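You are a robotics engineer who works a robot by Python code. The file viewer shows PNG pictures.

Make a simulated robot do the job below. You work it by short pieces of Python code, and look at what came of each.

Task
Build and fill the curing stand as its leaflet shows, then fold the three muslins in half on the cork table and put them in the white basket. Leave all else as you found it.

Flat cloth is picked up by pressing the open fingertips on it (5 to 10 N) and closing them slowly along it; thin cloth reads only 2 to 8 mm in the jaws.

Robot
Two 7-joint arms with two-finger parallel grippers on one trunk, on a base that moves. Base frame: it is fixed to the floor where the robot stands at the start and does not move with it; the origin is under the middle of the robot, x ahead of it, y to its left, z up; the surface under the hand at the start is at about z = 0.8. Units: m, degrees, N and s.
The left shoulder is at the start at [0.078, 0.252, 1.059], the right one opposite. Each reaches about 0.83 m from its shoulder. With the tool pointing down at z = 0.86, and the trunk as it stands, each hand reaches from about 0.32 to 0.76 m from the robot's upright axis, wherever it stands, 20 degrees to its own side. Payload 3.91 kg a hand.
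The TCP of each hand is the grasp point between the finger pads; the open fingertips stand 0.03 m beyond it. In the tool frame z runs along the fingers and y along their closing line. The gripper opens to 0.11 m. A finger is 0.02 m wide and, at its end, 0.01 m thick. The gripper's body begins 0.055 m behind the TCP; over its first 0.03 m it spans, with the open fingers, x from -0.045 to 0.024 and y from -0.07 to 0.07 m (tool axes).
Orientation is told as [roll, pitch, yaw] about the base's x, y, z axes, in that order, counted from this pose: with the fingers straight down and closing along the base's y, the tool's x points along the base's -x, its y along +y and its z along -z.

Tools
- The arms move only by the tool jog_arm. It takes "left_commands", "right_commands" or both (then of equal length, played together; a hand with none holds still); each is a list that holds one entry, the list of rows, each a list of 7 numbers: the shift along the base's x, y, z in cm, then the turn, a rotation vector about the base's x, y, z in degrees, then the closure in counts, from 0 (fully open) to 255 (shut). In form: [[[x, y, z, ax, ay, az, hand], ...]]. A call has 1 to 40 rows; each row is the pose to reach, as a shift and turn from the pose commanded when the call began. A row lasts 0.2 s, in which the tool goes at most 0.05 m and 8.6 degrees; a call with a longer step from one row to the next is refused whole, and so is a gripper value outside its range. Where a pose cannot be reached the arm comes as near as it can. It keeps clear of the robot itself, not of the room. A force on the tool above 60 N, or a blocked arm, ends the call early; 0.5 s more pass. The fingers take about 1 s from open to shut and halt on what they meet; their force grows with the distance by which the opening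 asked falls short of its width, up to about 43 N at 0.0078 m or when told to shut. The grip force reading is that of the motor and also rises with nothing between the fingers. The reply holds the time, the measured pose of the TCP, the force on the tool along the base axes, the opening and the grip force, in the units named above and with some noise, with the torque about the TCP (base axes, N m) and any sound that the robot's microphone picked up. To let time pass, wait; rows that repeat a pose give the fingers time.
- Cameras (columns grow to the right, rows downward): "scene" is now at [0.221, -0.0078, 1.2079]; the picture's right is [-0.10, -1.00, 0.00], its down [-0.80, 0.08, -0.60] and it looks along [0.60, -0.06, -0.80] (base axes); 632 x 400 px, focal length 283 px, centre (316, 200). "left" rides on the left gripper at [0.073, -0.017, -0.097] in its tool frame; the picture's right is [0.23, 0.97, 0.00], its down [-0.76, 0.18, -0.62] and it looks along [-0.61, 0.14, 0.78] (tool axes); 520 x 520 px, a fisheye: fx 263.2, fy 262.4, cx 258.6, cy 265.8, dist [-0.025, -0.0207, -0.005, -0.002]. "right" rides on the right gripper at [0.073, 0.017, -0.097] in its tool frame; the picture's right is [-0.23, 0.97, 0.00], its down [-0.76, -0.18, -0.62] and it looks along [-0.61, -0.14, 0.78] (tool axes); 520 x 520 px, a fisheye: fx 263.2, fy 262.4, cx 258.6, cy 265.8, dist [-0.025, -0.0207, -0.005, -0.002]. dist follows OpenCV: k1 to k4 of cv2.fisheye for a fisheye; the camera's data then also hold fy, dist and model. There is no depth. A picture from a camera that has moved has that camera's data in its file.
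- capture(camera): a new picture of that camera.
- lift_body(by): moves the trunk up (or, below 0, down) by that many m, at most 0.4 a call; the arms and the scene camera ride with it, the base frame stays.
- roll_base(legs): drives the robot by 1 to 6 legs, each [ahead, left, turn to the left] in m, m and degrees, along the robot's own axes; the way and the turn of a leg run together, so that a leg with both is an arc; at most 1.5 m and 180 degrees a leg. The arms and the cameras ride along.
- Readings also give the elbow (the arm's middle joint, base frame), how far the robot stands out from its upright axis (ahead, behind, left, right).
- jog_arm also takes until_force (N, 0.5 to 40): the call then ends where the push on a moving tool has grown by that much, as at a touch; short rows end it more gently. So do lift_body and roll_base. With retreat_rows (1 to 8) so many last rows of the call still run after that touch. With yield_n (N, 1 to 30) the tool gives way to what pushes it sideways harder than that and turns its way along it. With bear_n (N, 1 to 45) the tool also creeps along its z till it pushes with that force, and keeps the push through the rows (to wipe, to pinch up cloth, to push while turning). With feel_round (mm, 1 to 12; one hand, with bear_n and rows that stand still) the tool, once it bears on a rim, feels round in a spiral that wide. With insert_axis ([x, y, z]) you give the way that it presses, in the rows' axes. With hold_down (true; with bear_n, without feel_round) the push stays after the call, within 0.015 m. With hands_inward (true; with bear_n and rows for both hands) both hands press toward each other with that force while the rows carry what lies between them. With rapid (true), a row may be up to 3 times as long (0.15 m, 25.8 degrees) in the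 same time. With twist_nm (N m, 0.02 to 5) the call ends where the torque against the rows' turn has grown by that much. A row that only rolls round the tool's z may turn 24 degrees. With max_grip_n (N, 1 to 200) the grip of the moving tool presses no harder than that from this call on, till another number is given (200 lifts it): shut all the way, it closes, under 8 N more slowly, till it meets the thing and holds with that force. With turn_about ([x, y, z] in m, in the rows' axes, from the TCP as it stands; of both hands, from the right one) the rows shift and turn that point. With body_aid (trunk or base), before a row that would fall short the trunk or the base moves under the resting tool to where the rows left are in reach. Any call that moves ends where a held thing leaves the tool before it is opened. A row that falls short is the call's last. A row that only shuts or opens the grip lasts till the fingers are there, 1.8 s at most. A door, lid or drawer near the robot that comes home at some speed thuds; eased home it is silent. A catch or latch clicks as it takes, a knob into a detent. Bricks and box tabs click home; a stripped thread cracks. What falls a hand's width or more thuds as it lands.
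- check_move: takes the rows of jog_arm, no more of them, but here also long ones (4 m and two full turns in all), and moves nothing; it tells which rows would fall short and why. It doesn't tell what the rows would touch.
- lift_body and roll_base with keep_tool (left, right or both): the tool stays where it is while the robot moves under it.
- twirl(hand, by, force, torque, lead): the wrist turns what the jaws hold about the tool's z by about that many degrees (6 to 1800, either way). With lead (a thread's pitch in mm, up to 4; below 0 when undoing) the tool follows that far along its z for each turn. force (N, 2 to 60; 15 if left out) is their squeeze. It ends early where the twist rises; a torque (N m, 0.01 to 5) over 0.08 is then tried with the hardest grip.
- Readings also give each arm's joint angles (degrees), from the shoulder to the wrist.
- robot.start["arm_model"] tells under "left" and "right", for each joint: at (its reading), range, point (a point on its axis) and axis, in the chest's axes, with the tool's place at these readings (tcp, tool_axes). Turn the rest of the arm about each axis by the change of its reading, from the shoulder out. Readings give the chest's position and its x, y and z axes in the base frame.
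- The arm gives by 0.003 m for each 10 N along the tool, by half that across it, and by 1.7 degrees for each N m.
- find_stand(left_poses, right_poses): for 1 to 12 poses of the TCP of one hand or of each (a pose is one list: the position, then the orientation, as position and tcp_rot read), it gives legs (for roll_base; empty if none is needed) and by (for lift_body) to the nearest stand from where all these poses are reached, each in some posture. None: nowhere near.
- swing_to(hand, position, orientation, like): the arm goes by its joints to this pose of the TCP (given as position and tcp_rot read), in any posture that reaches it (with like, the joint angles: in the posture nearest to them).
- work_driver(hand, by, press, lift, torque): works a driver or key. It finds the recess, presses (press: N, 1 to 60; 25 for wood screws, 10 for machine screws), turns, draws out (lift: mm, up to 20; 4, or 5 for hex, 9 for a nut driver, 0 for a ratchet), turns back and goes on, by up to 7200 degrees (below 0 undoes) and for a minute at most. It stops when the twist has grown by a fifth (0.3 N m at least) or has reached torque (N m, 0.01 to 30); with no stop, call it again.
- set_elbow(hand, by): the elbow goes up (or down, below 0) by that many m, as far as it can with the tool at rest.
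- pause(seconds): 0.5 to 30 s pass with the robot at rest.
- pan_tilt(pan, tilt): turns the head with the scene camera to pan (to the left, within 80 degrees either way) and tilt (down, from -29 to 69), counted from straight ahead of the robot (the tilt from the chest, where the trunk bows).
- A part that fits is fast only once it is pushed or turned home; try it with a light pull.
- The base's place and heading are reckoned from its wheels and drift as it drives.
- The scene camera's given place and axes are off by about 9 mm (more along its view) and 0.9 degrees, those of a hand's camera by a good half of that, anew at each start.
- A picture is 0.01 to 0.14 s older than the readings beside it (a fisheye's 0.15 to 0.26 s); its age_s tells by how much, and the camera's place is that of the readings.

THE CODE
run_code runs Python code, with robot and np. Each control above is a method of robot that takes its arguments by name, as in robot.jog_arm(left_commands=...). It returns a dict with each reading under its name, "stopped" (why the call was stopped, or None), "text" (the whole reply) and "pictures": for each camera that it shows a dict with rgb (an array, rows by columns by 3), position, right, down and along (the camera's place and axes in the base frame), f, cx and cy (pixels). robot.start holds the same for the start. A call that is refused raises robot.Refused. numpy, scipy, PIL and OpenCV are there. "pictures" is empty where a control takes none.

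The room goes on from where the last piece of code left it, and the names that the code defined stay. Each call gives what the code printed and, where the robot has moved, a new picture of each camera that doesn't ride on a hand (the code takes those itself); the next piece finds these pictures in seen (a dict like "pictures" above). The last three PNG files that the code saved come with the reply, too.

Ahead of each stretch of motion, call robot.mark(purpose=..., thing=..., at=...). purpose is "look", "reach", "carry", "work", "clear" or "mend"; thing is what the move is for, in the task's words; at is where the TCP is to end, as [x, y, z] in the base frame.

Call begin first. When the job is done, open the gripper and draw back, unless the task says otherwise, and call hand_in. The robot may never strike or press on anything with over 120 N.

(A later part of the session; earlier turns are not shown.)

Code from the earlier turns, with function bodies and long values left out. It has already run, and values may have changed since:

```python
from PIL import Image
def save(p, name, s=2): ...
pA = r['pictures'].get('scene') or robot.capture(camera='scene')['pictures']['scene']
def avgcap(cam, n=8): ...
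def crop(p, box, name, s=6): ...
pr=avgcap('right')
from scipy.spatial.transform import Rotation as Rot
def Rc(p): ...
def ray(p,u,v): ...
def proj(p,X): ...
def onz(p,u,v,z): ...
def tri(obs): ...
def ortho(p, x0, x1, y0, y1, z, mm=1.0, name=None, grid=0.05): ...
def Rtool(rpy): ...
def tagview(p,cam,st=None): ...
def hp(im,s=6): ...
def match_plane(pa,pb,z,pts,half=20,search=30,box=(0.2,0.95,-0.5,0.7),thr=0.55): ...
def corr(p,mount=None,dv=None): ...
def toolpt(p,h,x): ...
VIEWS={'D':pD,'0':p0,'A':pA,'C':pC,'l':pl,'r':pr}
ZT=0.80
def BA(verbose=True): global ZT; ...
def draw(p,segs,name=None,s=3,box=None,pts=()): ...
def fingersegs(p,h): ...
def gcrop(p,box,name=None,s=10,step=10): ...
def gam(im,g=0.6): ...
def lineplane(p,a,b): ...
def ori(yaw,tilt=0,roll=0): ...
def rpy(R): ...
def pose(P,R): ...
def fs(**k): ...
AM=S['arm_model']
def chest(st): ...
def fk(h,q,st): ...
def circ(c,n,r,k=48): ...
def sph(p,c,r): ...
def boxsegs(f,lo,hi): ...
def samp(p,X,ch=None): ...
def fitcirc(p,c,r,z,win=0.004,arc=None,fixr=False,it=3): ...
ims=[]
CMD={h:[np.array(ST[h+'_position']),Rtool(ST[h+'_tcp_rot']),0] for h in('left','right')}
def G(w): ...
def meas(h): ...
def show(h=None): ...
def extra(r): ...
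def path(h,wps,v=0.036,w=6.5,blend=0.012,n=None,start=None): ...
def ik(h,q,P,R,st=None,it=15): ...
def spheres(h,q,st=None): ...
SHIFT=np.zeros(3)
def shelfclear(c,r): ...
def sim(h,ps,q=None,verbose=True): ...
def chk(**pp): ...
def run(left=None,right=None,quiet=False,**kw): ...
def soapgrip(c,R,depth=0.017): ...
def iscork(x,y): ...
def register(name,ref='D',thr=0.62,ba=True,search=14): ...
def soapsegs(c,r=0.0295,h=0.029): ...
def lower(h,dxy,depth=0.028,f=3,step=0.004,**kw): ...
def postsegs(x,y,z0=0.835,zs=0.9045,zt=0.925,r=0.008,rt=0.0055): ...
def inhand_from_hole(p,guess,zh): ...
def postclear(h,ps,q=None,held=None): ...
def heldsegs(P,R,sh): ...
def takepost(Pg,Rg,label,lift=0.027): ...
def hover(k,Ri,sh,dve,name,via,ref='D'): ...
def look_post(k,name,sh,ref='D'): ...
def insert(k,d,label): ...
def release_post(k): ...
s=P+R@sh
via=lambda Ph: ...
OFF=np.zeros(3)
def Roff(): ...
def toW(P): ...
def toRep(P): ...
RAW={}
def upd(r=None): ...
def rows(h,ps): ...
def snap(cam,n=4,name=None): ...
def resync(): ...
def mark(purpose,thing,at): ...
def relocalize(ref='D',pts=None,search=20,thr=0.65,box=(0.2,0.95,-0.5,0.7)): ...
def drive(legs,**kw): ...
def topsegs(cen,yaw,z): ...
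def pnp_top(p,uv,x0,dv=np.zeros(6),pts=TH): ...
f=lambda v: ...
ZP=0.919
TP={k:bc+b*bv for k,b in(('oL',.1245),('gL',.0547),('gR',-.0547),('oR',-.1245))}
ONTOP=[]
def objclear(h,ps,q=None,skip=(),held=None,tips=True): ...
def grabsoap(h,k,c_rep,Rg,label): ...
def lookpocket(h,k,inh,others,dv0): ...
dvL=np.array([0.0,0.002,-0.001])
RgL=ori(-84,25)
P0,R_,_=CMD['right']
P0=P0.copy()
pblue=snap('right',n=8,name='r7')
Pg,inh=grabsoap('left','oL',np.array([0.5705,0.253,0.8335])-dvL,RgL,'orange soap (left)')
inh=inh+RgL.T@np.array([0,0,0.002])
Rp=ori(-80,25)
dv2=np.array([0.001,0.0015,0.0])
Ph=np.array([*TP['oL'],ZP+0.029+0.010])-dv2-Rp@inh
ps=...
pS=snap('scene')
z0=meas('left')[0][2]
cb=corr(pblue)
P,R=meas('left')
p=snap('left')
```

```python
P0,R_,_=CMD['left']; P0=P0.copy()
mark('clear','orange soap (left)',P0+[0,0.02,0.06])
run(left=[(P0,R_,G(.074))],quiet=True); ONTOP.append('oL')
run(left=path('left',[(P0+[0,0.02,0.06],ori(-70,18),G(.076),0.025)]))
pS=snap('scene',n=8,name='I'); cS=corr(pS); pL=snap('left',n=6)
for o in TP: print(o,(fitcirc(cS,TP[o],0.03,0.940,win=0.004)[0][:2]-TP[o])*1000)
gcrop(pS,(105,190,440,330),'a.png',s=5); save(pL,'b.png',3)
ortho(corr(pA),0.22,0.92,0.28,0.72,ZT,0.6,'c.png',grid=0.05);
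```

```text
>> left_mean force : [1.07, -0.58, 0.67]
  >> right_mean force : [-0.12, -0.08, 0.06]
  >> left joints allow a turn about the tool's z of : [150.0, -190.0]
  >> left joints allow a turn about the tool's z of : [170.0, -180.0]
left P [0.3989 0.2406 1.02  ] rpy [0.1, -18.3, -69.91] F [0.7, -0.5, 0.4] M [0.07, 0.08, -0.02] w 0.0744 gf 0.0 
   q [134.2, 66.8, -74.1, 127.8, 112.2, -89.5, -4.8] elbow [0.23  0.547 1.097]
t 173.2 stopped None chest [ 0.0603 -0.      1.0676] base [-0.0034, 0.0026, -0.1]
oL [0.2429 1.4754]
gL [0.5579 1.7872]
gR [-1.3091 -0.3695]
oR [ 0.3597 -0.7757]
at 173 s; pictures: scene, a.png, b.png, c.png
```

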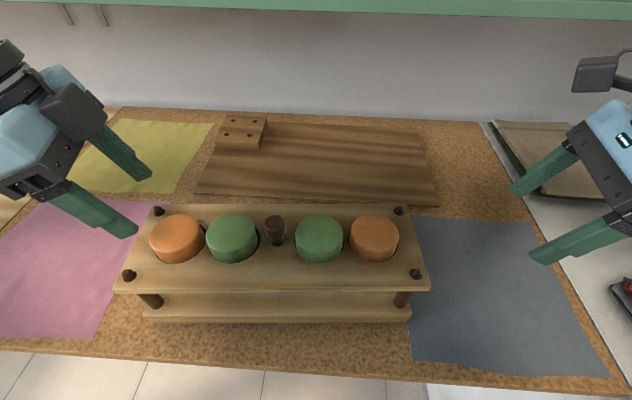

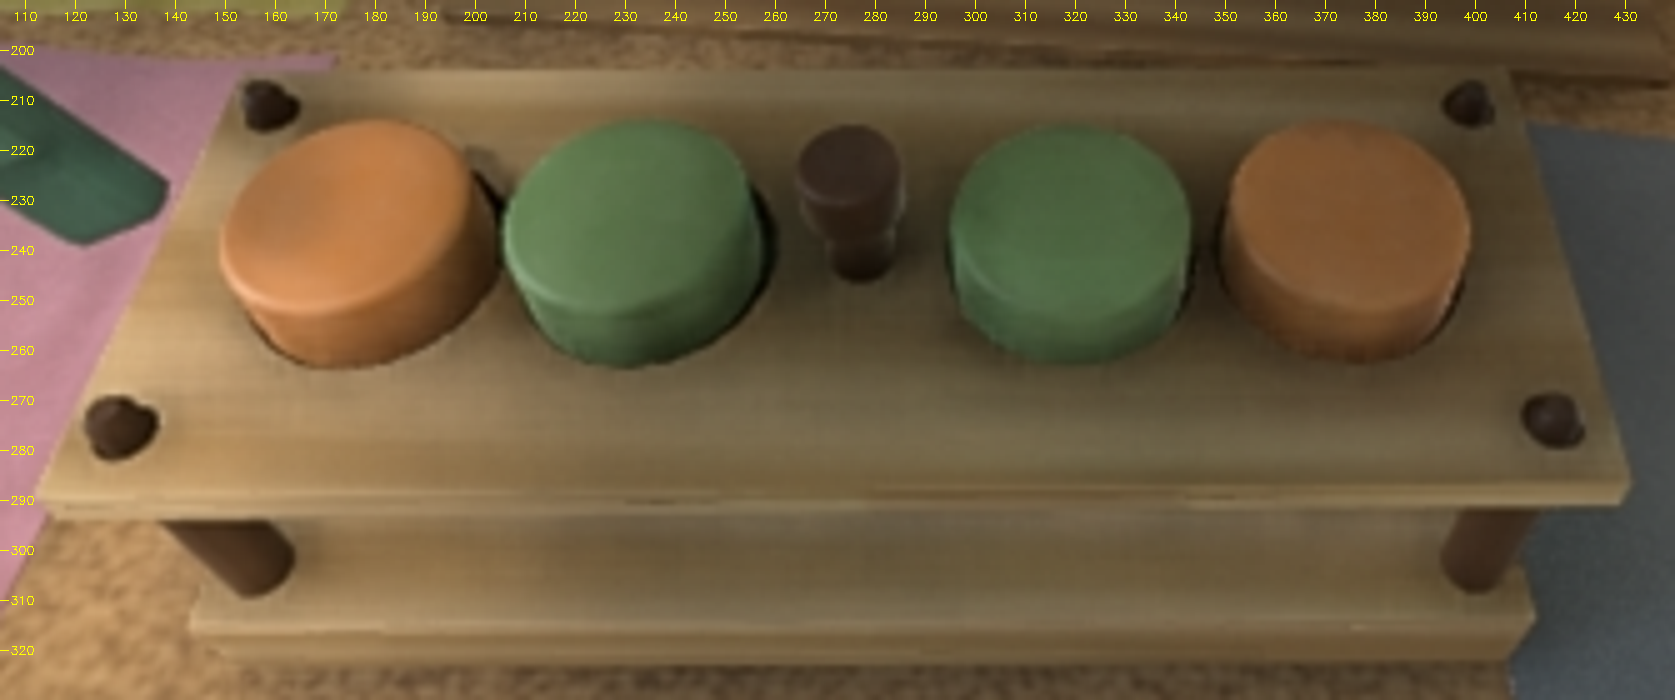

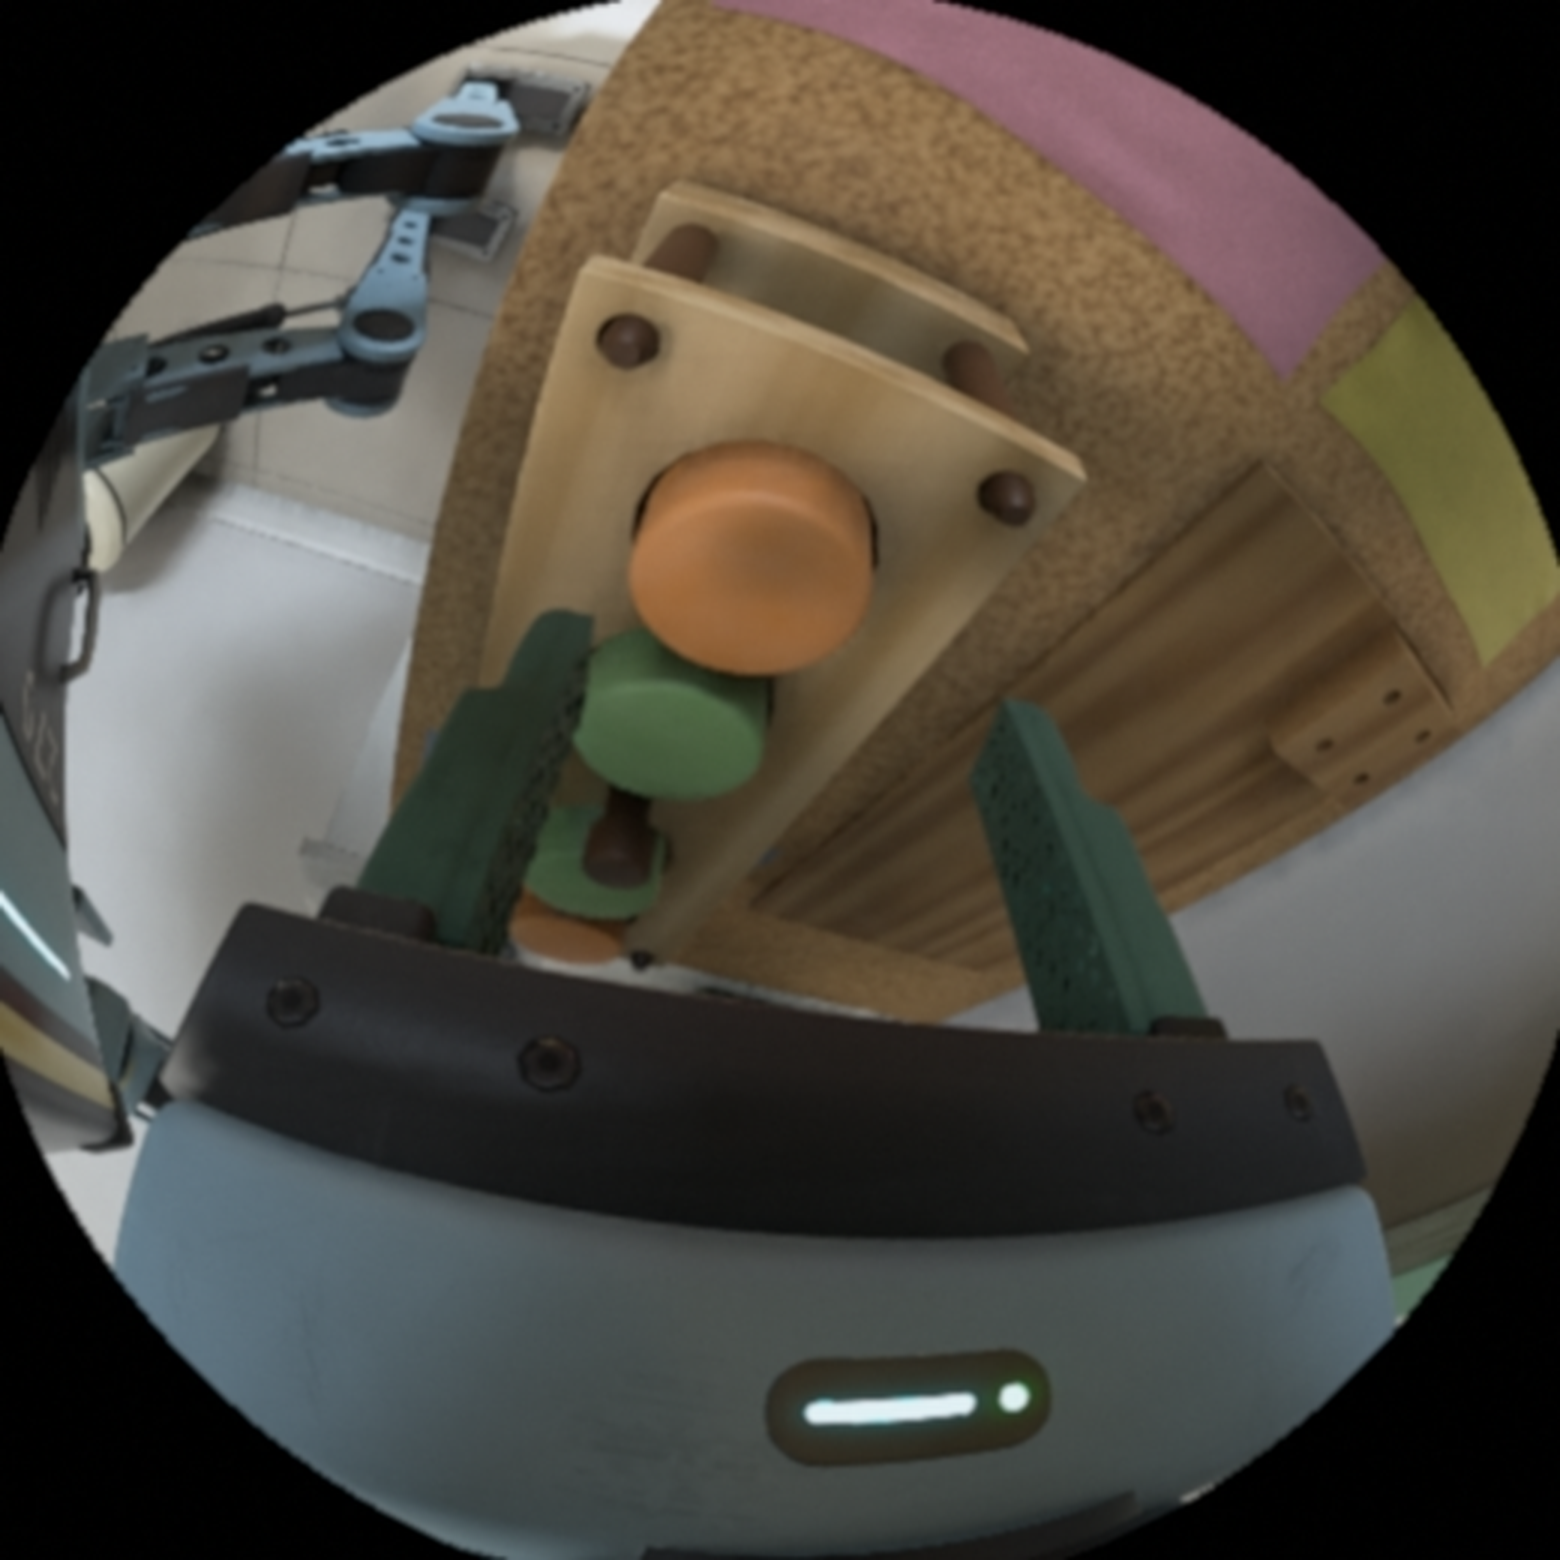

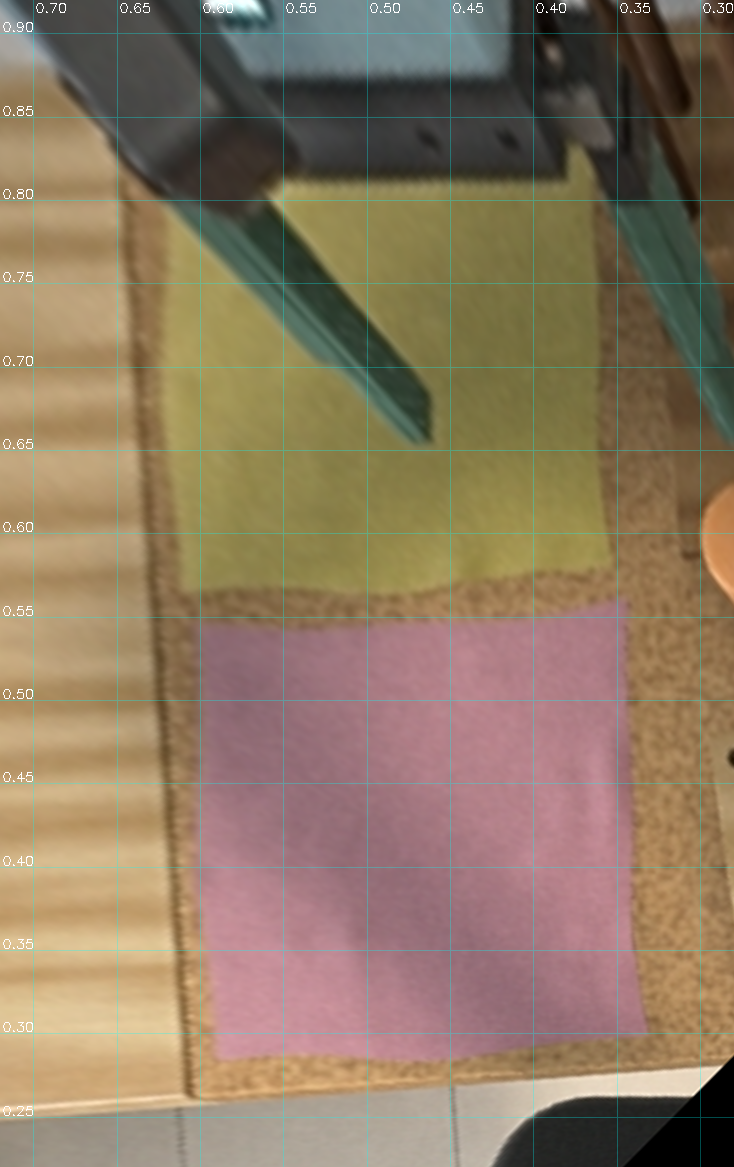

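```python
import matplotlib; matplotlib.use('Agg'); import matplotlib.pyplot as plt
def edgecurve(c,a,b,z,win=0.012,n=None):
    a=np.array(a,float); b=np.array(b,float); L=np.linalg.norm(b-a); u=(b-a)/L; v=np.array([-u[1],u[0]]); s=np.arange(0.004,L-0.004,0.001); t=np.linspace(-win,win,121)
    P=a+s[:,None,None]*u+t[None,:,None]*v; I=samp(c,np.concatenate([P,np.full(P.shape[:2]+(1,),z)],-1))
    g=np.log(I[...,2].clip(1)/I[...,0].clip(1)); lo=g[:,:15].mean(1,keepdims=True); hi=g[:,-15:].mean(1,keepdims=True)
    fr=((g-lo)/(hi-lo)); e=win-2*win*np.clip((fr-0.5)*3+0.5,0,1).mean(1)
    return s,e
fig,ax=plt.subplots(3,1,figsize=(14,10))
s,e=edgecurve(corr(VIEWS['r1']),(0.598,-0.102),(0.606,-0.36),ZT+0.002); ax[0].plot(s,e*1000)
s,e=edgecurve(corr(VIEWS['l11']),(0.299,0.335),(0.56,0.346),ZT+0.002); ax[1].plot(s,e*1000)
s,e=edgecurve(corr(VIEWS['l']),(0.556,0.346),(0.545,0.60),ZT+0.002,win=0.009); ax[2].plot(s,e*1000)
for a in ax: a.grid()
plt.savefig('a.png')
print('right knee',tri([(corr(pL),383/3,325/3),(corr(pblue),440/3,600/3),(corr(pr),500/2,62/2)]))
ims=[ortho(corr(VIEWS[n]),0.25,0.9,0.28,0.68,ZT+0.002,0.7,grid=0.05) for n in('D','l','r6')]
Image.fromarray(np.hstack(ims)).save('b.png')
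ortho(corr(VIEWS['E']),0.28,0.66,-0.42,-0.04,ZT+0.002,0.4,'c.png',grid=0.02);
```

```text
Traceback (most recent call last):
  File "code81", line 2, in <module>
    import matplotlib; matplotlib.use('Agg'); import matplotlib.pyplot as plt
    ^^^^^^^^^^^^^^^^^
ModuleNotFoundError: No module named 'matplotlib'
at 173 s; pictures: none, as the robot has not moved
```

```python
ps_=snap('scene',n=6,name='M0s'); pl_=snap('left',n=4,name='M0l'); pr_=snap('right',n=4,name='M0r')
save(ps_,'s.png',2); save(pl_,'l.png',2); save(pr_,'r.png',2)
show()
```

```text
left P [0.3989 0.2406 1.02  ] rpy [0.1, -18.3, -69.91] F [0.7, -0.5, 0.4] M [0.07, 0.08, -0.02] w 0.0744 gf 0.0 
   q [134.2, 66.8, -74.1, 127.8, 112.2, -89.5, -4.8] elbow [0.23  0.547 1.097]
right P [ 0.4598 -0.22    0.9998] rpy [-0.1, 20.1, -95.31] F [-0.2, -0.1, 0.1] M [0.01, -0.02, 0.0] w 0.091 gf 0.1 
   q [123.0, 57.1, -68.3, 114.5, -71.7, 91.6, -24.0] elbow [ 0.281 -0.516  1.069]
t 173.2 stopped None chest [ 0.0603 -0.      1.0676] base [-0.0034, 0.0026, -0.1]
at 173 s; pictures: s.png, l.png, r.png
```

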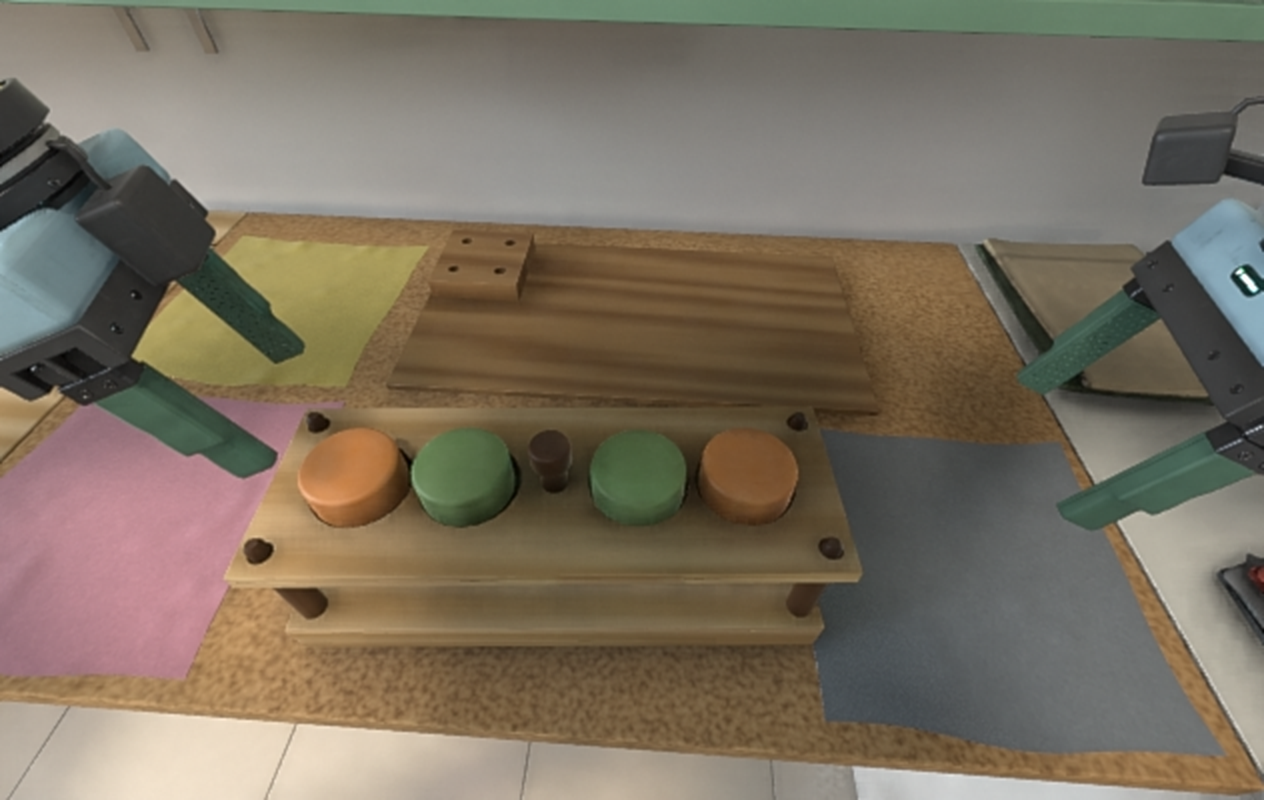

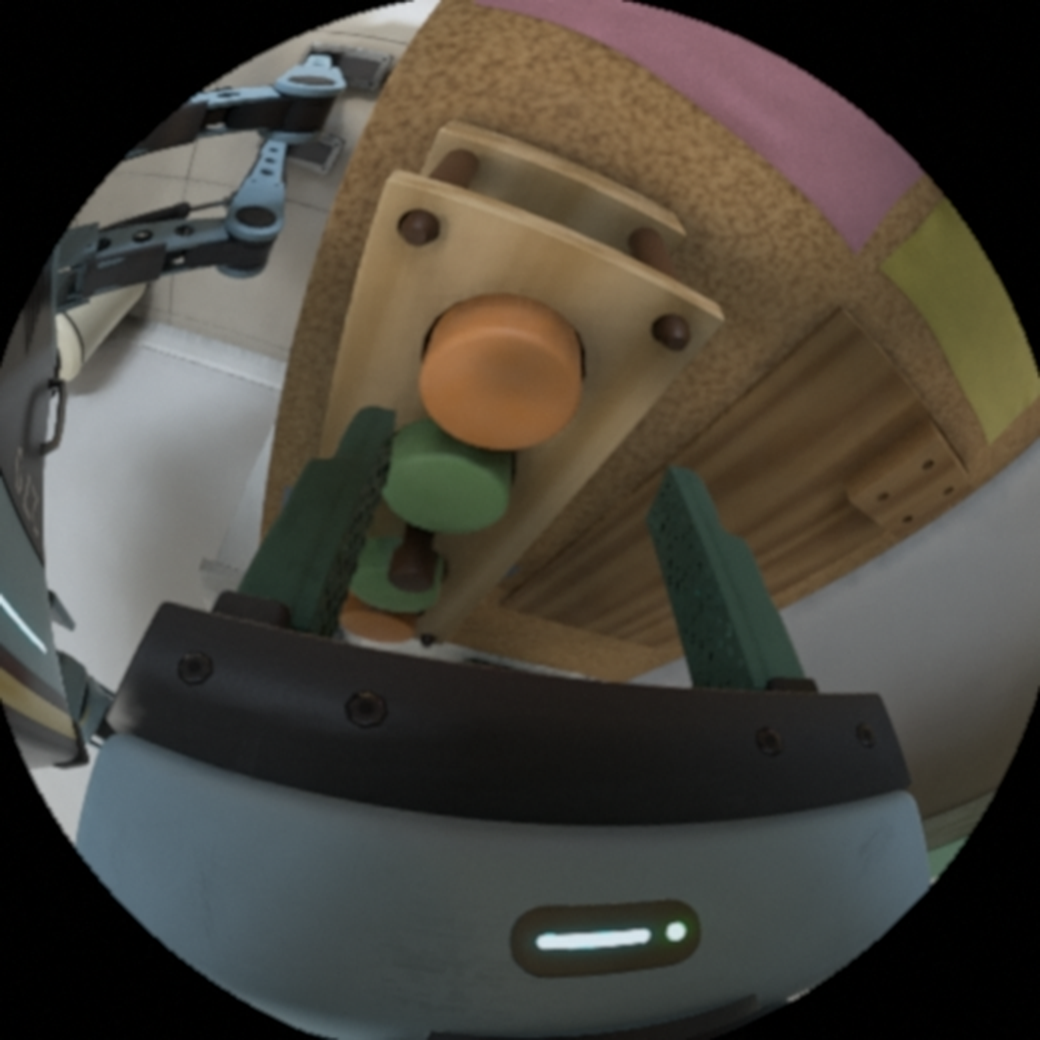

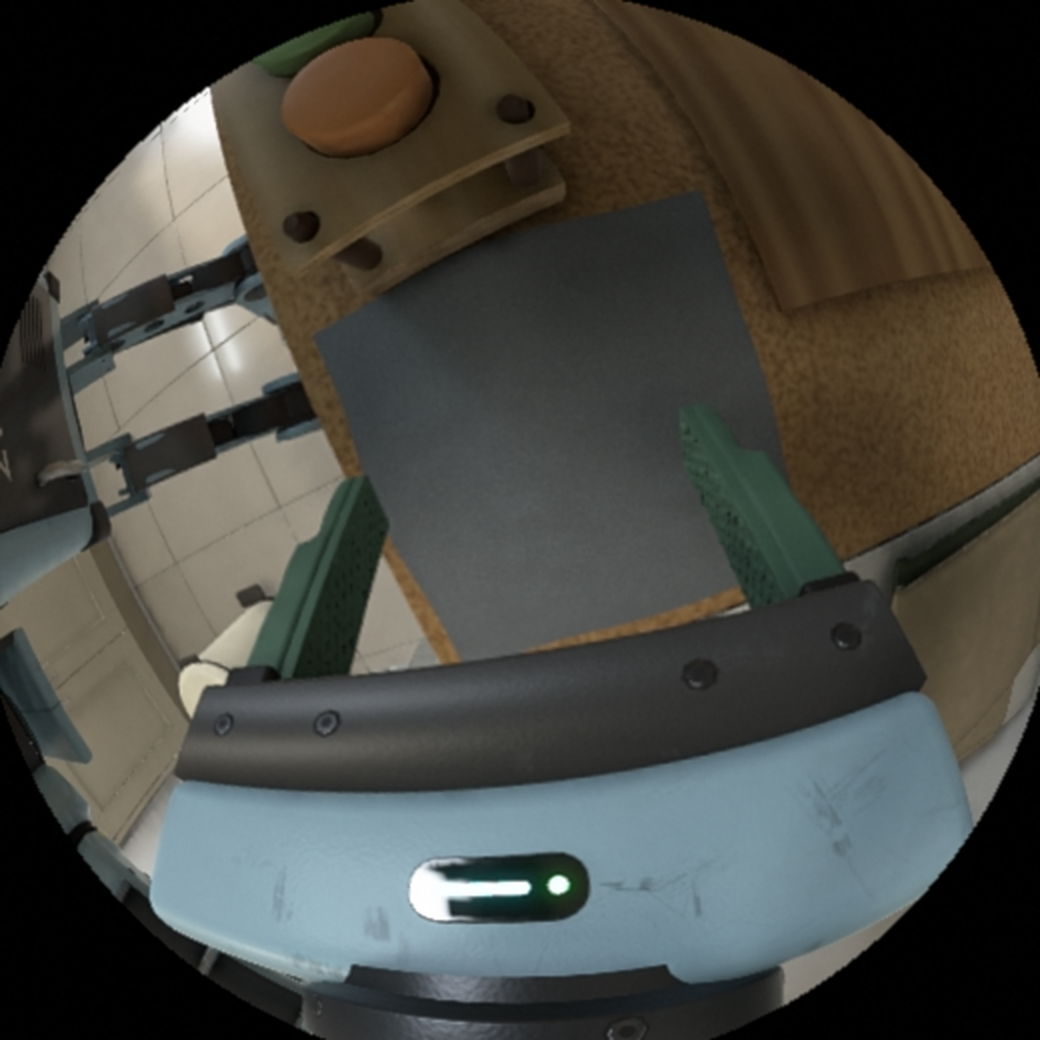

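```python
im1=ortho(corr(pr_),0.28,0.68,-0.44,-0.04,ZT+0.001,0.5,None,0.05)
im2=ortho(corr(ps_),0.28,0.68,-0.44,-0.04,ZT+0.001,0.5,None,0.05)
g=lambda im:(255*(im/255.)**0.7).astype(np.uint8)
Image.fromarray(np.hstack([g(im1),g(im2)])).save('a.png')
im3=ortho(corr(ps_),0.24,0.92,0.22,0.72,ZT+0.001,0.7,None,0.05)
im4=ortho(corr(pl_),0.24,0.92,0.22,0.72,ZT+0.001,0.7,None,0.05)
Image.fromarray(np.hstack([g(im3),g(im4)])).save('b.png')
print(list(VIEWS))
print({k:(v if k!='arm_model' else '') for k,v in robot.start.items() if k not in('pictures',)})
```

```text
['D', '0', 'A', 'C', 'l', 'r', 'l1', 'l2', 'l3', 'l4', 'l5', 'r1', 'r2', 'r3', 'E', 'l6', 'r4', 'l7', 'l8', 'l9', 'F', 'G', 'l10', 'r5', 'l11', 'r6', 'H', 'r7', 'I', 'M0s', 'M0l', 'M0r']
{'stopped': None, 'text': 't: 0.0\nleft_position: [0.4975, 0.2581, 1.0007]\nleft_tcp_rot: [-0.6, 0.1, 0.1]\nleft_ft_force: [0.0, 0.0, 0.0]\nleft_moment: [0.0, 0.0, 0.0]\nleft_grip_width: 0.1099\nleft_finger_force: 0.0\nleft_joint angles: [141.9, 50.5, -92.6, 104.3, 105.5, -98.5, 54.8]\nleft_elbow: [0.2991, 0.4901, 1.136]\nright_position: [0.3994, -0.1643, 1.0853]\nright_tcp_rot: [0.1, -0.3, 0.3]\nright_ft_force: [0.0, 0.0, 0.0]\nright_moment: [0.0, 0.0, 0.0]\nright_grip_width: 0.1099\nright_finger_force: 0.1\nright_joint angles: [154.1, 41.4, -87.1, 114.6, -58.4, 100.8, -103.4]\nright_elbow: [0.306, -0.45, 1.2011]\ntrunk travel left (down, up): [-0.321, 0.193]\nrobot x, y, heading: [-0.0023, 0.0018, -0.1]\nstands out: [0.55, 0.31, 0.56, 0.51]\nchest position: [0.0605, 0.0002, 1.0695]\nchest axes: [[0.8438, 0.0, -0.5367], [0.0, 1.0, 0.0], [0.5367, 0.0, 0.8438]]\nhead pan, tilt: [-5.5, 53.1]', 't': 0.0, 'left_position': [0.4975, 0.2581, 1.0007], 'left_tcp_rot': [-0.6, 0.1, 0.1], 'left_ft_force': [0.0, 0.0, 0.0], 'left_moment': [0.0, 0.0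, 0.0], 'left_grip_width': 0.1099, 'left_finger_force': 0.0, 'left_joint angles': [141.9, 50.5, -92.6, 104.3, 105.5, -98.5, 54.8], 'left_elbow': [0.2991, 0.4901, 1.136], 'right_position': [0.3994, -0.1643, 1.0853], 'right_tcp_rot': [0.1, -0.3, 0.3], 'right_ft_force': [0.0, 0.0, 0.0], 'right_moment': [0.0, 0.0, 0.0], 'right_grip_width': 0.1099, 'right_finger_force': 0.1, 'right_joint angles': [154.1, 41.4, -87.1, 114.6, -58.4, 100.8, -103.4], 'right_elbow': [0.306, -0.45, 1.2011], 'trunk travel left (down, up)': [-0.321, 0.193], 'robot x, y, heading': [-0.0023, 0.0018, -0.1], 'stands out': [0.55, 0.31, 0.56, 0.51], 'chest position': [0.0605, 0.0002, 1.0695], 'chest axes': [[0.8438, 0.0, -0.5367], [0.0, 1.0, 0.0], [0.5367, 0.0, 0.8438]], 'head pan, tilt': [-5.5, 53.1], 'arm_model': ''}
at 173 s; pictures: a.png, b.png
```

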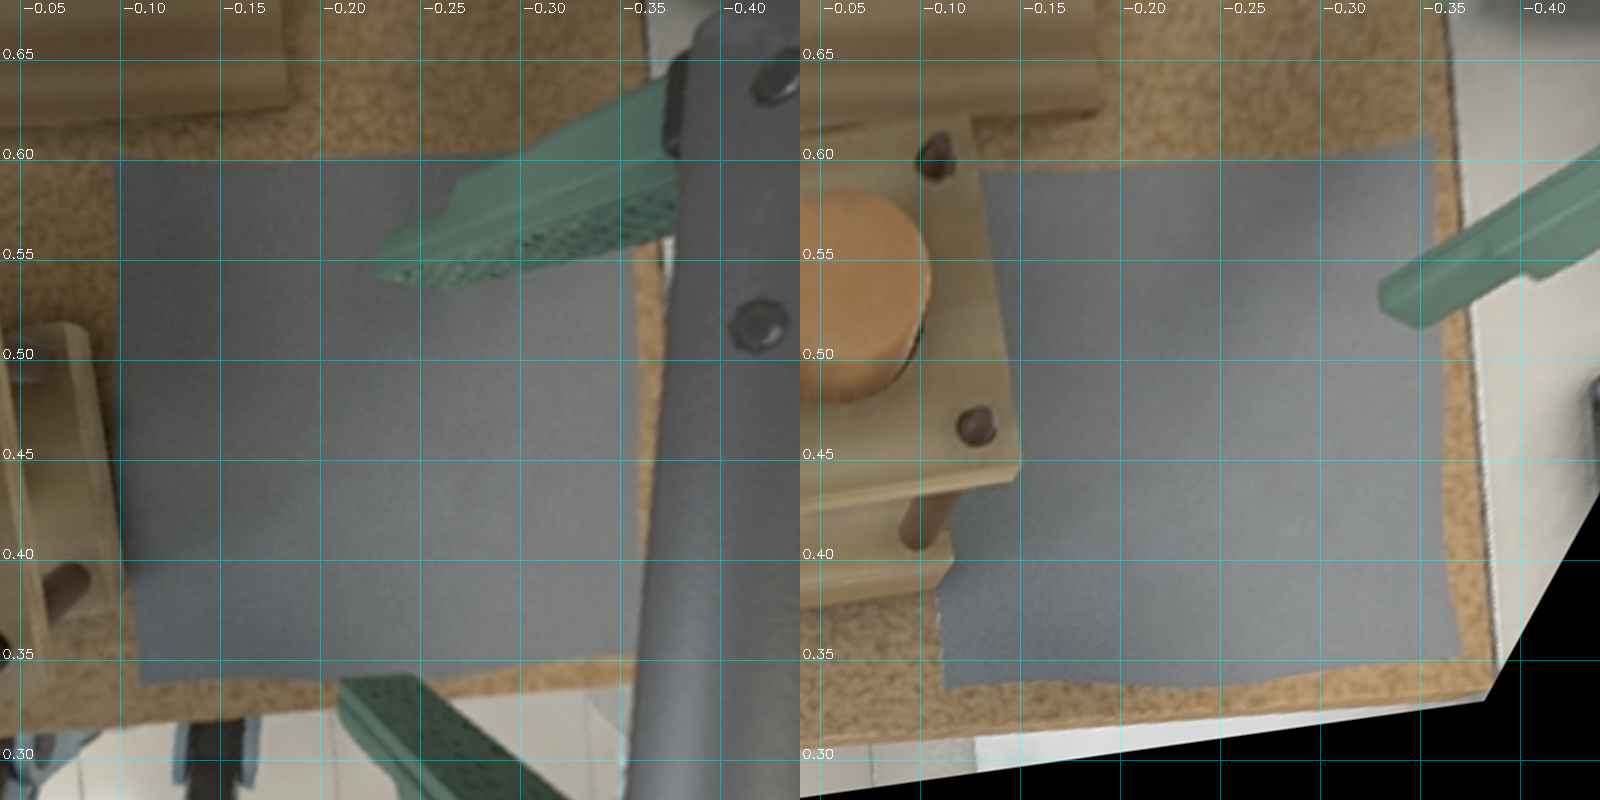

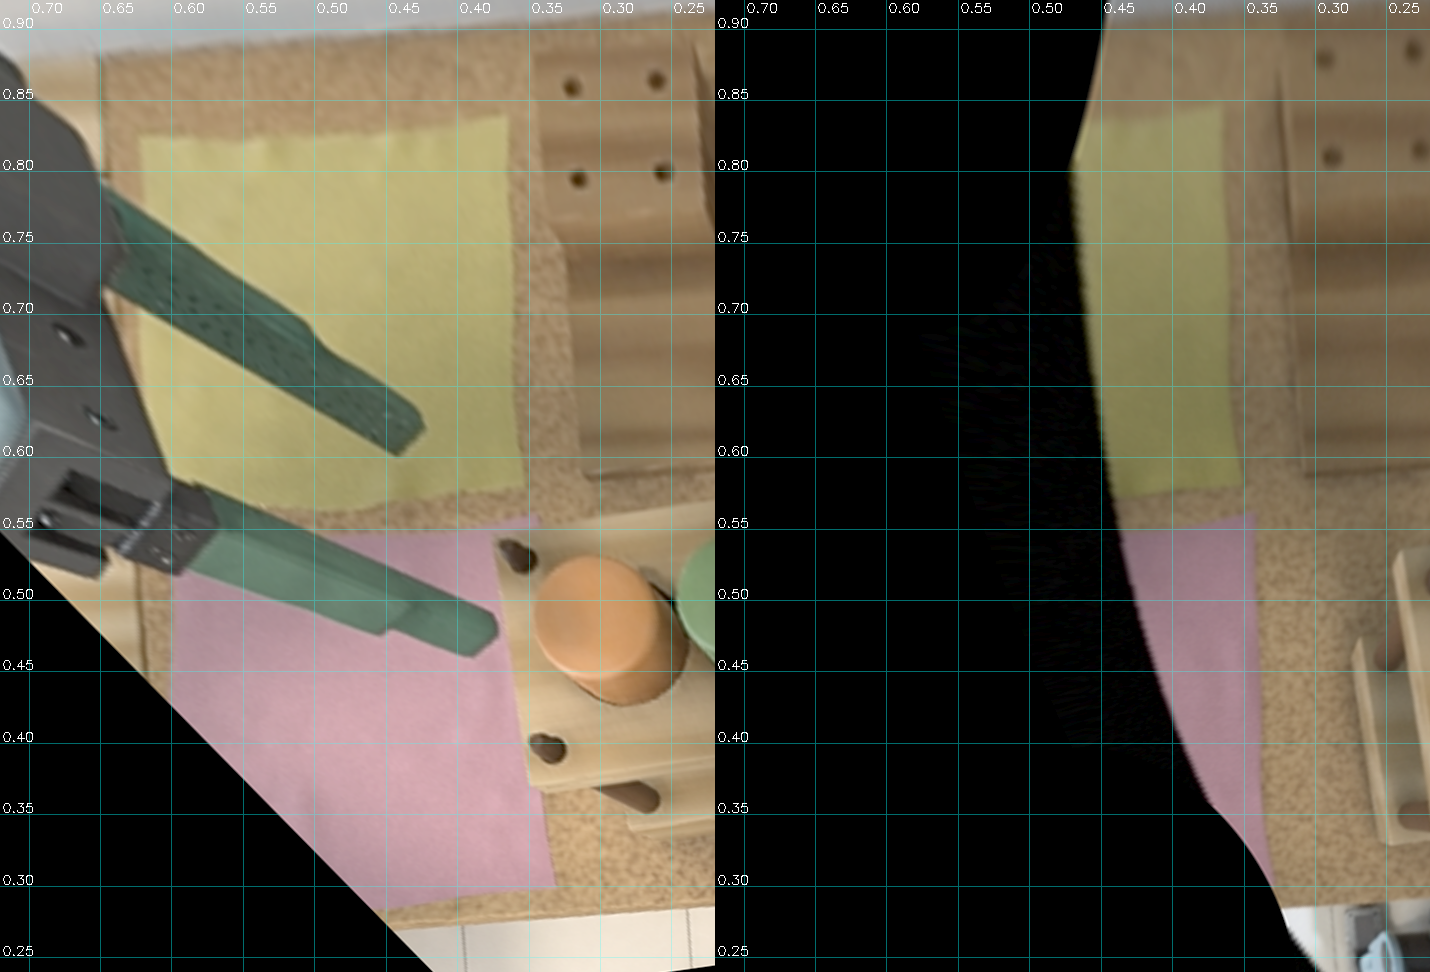

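```python
print(np.array(AM['left']['range']).T, np.array(AM['right']['range']).T)
print(OFF, SHIFT)
print(RAW['text'])
def Rz(d): return Rot.from_euler('z',d,degrees=True).as_matrix()
def basepose():
    b=RAW['robot x, y, heading']; p=toW([b[0],b[1],0]); return np.array([p[0],p[1],b[2]+np.degrees(OFF[2])])
print(basepose())
# cloth outline of blue from both views
def outline(c,box,seed,mm=0.5,tol=None):
    x0,x1,y0,y1=box; im=ortho(c,x0,x1,y0,y1,ZT+0.001,mm,None,0); return im
for nm in ['D','0','A','C','E','F','G','H','I']:
    v=VIEWS[nm]; print(nm,v['cam'],np.round(v['position'],3),np.round(v['along'],2))
```

```text
[[ -66.  -23. -147.    2. -164. -115. -172.]
 [ 170.  147.  147.  144.  164.  115.  172.]] [[ -66.  -23. -147.    2. -164. -115. -172.]
 [ 170.  147.  147.  144.  164.  115.  172.]]
[ 0.0005  0.0008 -0.0001] [0. 0. 0.]
t: 173.2
left_position: [0.3983, 0.2398, 1.02]
left_tcp_rot: [0.1, -18.3, -69.9]
left_ft_force: [0.7, -0.5, 0.4]
left_moment: [0.07, 0.08, -0.02]
left_grip_width: 0.0744
left_finger_force: 0.0
left_joint angles: [134.2, 66.8, -74.1, 127.8, 112.2, -89.5, -4.8]
left_elbow: [0.2291, 0.546, 1.097]
right_position: [0.4593, -0.2207, 0.9998]
right_tcp_rot: [-0.1, 20.1, -95.3]
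right_ft_force: [-0.2, -0.1, 0.1]
right_moment: [0.01, -0.02, 0.0]
right_grip_width: 0.091
right_finger_force: 0.1
right_joint angles: [123.0, 57.1, -68.3, 114.5, -71.7, 91.6, -24.0]
right_elbow: [0.2809, -0.5172, 1.0691]
left joints allow a turn about the tool's z of: [170.0, -180.0]
trunk travel left (down, up): [-0.319, 0.195]
robot x, y, heading: [-0.0034, 0.0026, -0.1]
stands out: [0.52, 0.31, 0.62, 0.59]
chest position: [0.0598, -0.0008, 1.0676]
chest axes: [[0.8428, 0.0001, -0.5382], [-0.0002, 1.0, -0.0001], [0.5382, 0.0001, 0.8428]]
head pan, tilt: [7.9, 47.9]
[-0.0029  0.0034 -0.107 ]
D scene [0.226 0.012 1.216] [ 0.66  0.09 -0.74]
0 scene [ 0.221 -0.008  1.208] [ 0.6  -0.06 -0.8 ]
A scene [0.211 0.072 1.245] [ 0.61  0.61 -0.5 ]
C scene [ 0.212 -0.072  1.245] [ 0.61 -0.61 -0.5 ]
E scene [0.226 0.012 1.217] [ 0.66  0.09 -0.74]
F scene [0.227 0.012 1.213] [ 0.66  0.09 -0.74]
G scene [0.296 0.012 1.213] [ 0.66  0.09 -0.74]
H scene [0.226 0.012 1.214] [ 0.66  0.09 -0.74]
I scene [0.226 0.012 1.214] [ 0.66  0.09 -0.74]
at 173 s; pictures: none, as the robot has not moved
```

```python
save(VIEWS['A'],'a.png',2); save(VIEWS['C'],'b.png',2)
i1=ortho(corr(VIEWS['A']),0.24,0.92,0.26,0.70,ZT+0.001,0.7,None,0.05); i2=ortho(corr(VIEWS['C']),0.24,0.92,-0.52,-0.04,ZT+0.001,0.7,None,0.05)
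Image.fromarray(np.hstack([i1,i2])).save('c.png')
```

```text
at 173 s; pictures: a.png, b.png, c.png
```

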